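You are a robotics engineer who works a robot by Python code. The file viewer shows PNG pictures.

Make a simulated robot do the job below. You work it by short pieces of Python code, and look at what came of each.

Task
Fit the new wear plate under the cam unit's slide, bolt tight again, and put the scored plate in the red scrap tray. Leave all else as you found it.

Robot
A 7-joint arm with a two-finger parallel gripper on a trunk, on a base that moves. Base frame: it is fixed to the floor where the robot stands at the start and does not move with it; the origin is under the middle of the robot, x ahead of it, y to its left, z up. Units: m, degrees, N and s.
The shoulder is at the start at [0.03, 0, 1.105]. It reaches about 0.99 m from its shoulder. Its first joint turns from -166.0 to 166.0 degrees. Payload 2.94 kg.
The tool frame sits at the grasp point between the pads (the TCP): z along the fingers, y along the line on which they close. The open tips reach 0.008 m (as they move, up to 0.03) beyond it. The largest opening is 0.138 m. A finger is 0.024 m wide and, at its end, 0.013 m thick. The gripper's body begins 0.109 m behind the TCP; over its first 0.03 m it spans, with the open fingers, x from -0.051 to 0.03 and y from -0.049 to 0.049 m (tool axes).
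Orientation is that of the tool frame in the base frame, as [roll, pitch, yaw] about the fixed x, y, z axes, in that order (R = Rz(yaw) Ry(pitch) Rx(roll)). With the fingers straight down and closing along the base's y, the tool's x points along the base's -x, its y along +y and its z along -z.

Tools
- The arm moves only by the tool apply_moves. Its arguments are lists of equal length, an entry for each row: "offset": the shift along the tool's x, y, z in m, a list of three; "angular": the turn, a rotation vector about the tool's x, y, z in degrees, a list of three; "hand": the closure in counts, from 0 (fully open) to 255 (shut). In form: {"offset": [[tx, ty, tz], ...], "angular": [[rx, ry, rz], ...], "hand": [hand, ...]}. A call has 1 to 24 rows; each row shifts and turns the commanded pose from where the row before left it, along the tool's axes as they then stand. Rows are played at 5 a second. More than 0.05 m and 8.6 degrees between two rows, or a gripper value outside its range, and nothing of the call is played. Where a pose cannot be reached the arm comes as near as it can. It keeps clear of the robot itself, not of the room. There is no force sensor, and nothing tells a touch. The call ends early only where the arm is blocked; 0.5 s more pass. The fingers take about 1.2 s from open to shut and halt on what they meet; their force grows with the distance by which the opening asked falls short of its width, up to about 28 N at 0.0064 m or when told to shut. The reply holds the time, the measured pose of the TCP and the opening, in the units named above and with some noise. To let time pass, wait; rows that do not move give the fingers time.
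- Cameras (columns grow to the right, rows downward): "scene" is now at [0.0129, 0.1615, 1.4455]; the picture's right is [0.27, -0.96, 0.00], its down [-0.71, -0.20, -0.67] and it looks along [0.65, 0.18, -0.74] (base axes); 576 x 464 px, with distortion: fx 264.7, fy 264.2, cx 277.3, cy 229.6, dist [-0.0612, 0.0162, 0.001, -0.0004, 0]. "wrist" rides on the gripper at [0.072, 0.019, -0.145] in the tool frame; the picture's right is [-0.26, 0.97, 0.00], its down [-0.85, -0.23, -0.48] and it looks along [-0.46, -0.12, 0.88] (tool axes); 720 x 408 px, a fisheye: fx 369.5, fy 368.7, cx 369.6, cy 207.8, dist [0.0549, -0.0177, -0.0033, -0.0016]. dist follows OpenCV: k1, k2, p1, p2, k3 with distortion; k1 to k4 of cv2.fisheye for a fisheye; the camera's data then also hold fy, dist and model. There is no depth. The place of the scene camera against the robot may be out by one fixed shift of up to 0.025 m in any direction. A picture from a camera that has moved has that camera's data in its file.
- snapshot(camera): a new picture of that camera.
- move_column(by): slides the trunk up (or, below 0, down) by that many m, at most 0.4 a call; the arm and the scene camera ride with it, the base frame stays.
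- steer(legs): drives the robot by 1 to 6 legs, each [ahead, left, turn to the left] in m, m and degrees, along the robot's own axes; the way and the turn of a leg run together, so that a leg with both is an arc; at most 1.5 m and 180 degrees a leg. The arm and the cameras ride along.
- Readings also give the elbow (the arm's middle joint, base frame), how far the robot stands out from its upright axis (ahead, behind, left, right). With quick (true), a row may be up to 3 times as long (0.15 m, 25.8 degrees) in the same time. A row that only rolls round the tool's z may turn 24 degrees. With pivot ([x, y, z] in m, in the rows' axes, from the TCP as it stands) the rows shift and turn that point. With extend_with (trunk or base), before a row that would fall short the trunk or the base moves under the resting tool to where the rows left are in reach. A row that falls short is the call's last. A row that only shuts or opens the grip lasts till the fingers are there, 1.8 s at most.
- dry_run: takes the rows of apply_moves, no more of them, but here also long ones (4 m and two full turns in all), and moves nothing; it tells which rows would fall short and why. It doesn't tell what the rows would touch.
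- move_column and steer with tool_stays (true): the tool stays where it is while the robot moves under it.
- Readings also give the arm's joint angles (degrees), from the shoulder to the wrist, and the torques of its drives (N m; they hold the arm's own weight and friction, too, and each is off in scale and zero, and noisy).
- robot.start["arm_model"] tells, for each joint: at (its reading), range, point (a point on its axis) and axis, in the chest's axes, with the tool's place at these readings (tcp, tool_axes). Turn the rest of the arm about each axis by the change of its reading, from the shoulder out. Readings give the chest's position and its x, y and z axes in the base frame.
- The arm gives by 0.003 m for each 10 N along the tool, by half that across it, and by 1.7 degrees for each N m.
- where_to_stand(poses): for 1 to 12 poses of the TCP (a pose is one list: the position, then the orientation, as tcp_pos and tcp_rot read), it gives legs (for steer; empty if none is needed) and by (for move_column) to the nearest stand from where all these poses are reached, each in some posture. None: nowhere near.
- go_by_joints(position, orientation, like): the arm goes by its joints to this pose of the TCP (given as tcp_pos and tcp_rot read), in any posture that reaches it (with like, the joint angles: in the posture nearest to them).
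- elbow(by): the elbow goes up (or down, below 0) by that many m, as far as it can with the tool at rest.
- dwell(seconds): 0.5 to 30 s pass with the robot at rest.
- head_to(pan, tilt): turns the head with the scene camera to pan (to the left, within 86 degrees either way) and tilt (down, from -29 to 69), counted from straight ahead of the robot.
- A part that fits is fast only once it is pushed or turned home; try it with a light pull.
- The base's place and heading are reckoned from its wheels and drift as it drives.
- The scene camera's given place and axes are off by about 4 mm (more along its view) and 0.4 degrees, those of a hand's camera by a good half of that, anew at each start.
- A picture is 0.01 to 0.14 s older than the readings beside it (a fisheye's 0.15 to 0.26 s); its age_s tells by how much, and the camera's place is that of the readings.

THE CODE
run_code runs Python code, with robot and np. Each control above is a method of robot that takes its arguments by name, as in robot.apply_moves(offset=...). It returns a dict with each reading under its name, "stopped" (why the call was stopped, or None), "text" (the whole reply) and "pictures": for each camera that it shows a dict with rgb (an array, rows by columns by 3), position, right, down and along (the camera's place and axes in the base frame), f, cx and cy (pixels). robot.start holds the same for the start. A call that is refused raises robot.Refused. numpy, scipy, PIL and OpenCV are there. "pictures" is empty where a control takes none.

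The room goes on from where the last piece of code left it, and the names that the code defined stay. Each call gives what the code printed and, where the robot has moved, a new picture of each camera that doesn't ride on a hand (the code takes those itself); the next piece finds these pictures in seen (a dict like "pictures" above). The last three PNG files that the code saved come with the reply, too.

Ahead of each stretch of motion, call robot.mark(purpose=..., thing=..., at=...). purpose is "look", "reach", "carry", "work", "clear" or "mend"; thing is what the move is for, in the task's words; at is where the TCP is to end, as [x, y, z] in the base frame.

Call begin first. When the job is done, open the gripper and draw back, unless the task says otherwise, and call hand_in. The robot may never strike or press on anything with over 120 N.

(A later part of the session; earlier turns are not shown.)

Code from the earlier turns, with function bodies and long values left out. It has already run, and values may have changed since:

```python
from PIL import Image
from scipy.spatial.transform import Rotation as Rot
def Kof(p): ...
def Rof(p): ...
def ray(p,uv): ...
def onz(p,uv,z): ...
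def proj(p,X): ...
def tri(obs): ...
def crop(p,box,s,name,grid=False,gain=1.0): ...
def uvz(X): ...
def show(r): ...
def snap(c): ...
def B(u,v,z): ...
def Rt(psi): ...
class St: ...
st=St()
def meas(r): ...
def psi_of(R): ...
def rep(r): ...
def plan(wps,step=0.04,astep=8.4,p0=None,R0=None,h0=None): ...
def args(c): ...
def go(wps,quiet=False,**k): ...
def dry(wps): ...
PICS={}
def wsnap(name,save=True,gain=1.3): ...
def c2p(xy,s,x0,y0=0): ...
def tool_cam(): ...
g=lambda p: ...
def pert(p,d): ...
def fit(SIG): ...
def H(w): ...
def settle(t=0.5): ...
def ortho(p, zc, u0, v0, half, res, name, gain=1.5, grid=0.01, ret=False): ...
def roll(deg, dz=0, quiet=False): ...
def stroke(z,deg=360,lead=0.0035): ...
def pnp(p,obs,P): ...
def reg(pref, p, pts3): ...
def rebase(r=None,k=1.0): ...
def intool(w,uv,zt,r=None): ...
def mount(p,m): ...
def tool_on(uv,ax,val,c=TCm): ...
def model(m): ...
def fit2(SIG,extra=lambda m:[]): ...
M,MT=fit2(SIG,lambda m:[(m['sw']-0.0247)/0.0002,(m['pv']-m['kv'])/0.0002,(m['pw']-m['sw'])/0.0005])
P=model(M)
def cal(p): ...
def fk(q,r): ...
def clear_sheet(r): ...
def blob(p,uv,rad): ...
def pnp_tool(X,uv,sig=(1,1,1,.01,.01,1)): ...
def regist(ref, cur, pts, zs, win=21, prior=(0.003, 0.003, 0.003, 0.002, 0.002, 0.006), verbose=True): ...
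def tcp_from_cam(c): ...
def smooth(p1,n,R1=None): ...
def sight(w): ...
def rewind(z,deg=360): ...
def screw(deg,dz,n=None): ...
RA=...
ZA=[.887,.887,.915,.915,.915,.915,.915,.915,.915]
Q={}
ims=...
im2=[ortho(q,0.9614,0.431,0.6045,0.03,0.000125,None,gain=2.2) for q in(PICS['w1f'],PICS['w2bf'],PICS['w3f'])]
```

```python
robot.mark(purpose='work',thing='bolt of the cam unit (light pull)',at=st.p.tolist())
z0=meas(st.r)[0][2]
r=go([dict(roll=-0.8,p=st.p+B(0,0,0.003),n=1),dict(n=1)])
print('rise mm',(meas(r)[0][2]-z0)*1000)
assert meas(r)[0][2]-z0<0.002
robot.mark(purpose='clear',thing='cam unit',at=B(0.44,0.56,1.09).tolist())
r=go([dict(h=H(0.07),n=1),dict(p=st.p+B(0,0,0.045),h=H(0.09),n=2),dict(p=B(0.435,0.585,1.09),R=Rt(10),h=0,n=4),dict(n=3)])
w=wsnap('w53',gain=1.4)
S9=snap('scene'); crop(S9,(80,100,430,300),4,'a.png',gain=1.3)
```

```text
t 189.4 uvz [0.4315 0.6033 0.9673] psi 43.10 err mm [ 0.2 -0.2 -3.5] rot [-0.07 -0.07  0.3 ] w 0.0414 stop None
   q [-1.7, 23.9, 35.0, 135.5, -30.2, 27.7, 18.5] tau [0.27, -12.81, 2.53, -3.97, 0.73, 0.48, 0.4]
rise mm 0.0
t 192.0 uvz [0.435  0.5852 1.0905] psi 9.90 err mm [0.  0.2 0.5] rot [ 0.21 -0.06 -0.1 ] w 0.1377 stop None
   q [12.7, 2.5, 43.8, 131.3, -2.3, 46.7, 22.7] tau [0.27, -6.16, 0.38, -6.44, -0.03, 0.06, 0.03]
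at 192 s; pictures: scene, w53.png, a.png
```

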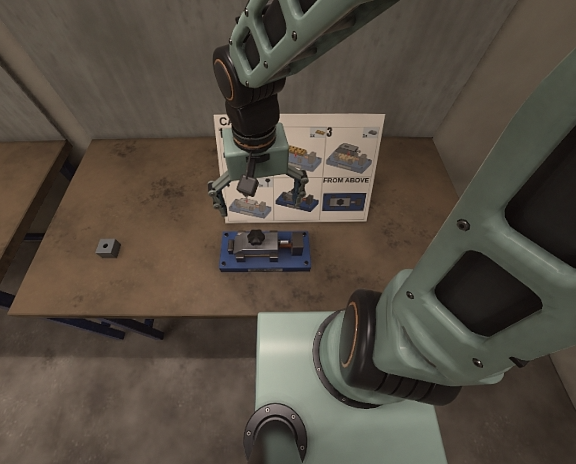

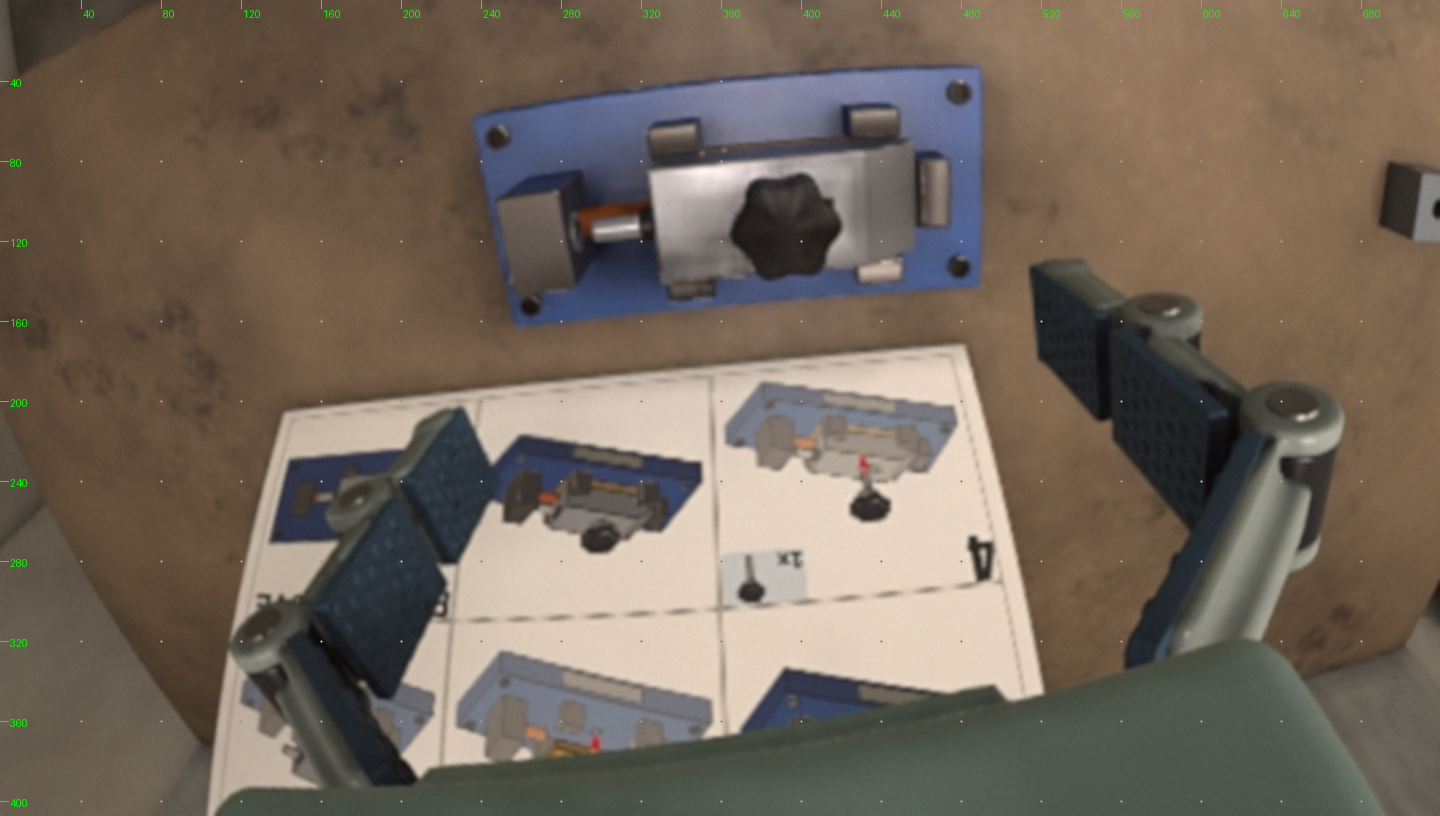

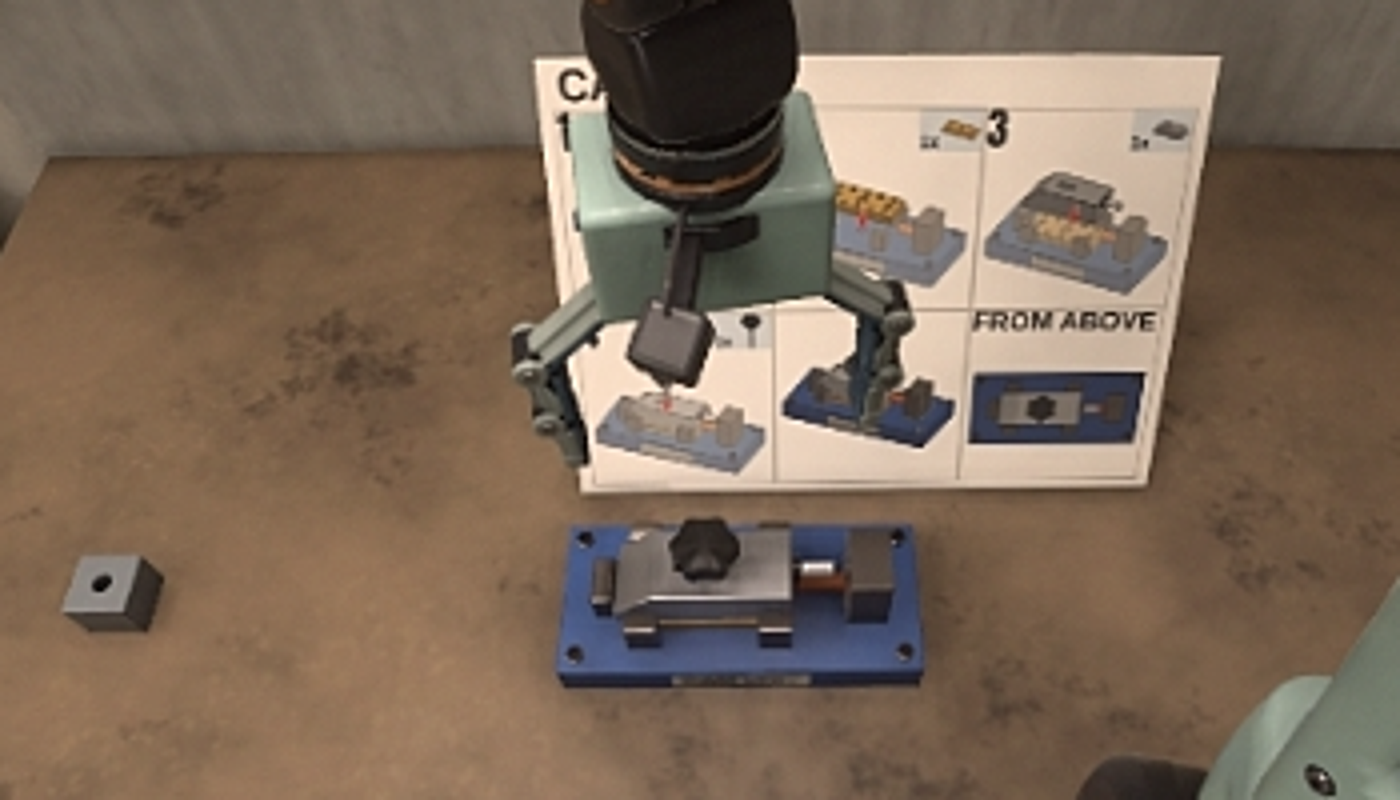

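```python
w=mount(PICS['w53'],MT)
ob={k:c2p(v,2,0) for k,v in {'sFR':(498,136),'sFL':(959,92),'sBL':(959,265),'sBR':(530,305),'cFR':(472,117),'cFL':(980,66),'cBL':(980,286),'cBR':(516,327)}.items()}
d,e=pnp(w,ob,P); q=pert(w,d); print(d,e)
print('slide corners off, mm',(uvz(onz(q,[c2p((648,169),2,0),c2p((661,283),2,0)],M['zs']))-uvz([P['tFR'],P['tBR']]))*1000)
print('knob predicted px',proj(q,P['knob'])*2+1)
im=[ortho(q,M['kz'],0.431,0.6045,0.03,0.000125,None,gain=2.5),ortho(PICS['w1f'],M['kz'],0.431,0.6045,0.03,0.000125,None,gain=2.2)]
Image.fromarray(np.hstack(im)).save('a.png')
```

```text
[-0.0003  0.0005 -0.0003 -0.0002  0.0009 -0.0034] 0.5273001334040348
slide corners off, mm [[0.3907 1.2705 0.    ]
 [1.247  0.0421 0.    ]]
knob predicted px [[789.3129 230.2498]]
at 192 s; pictures: a.png
```

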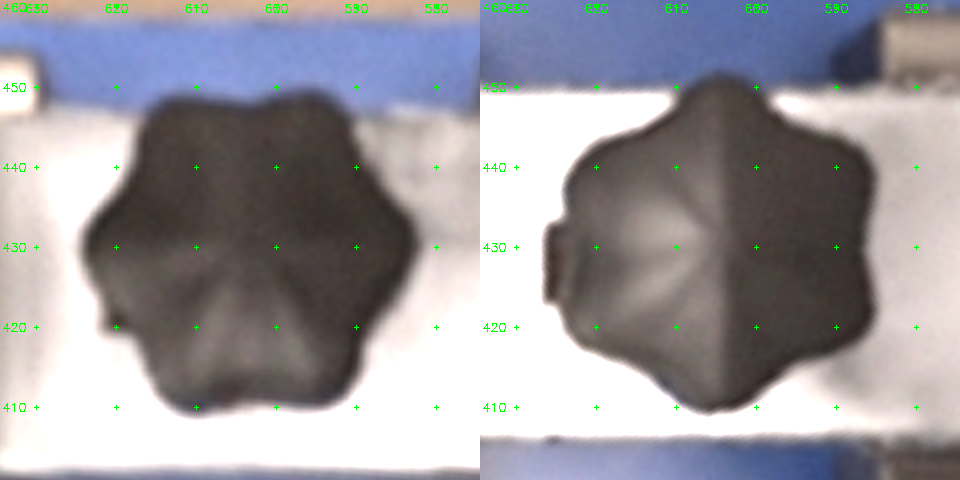

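Request:
hand_in()

```text
Handed in.
```

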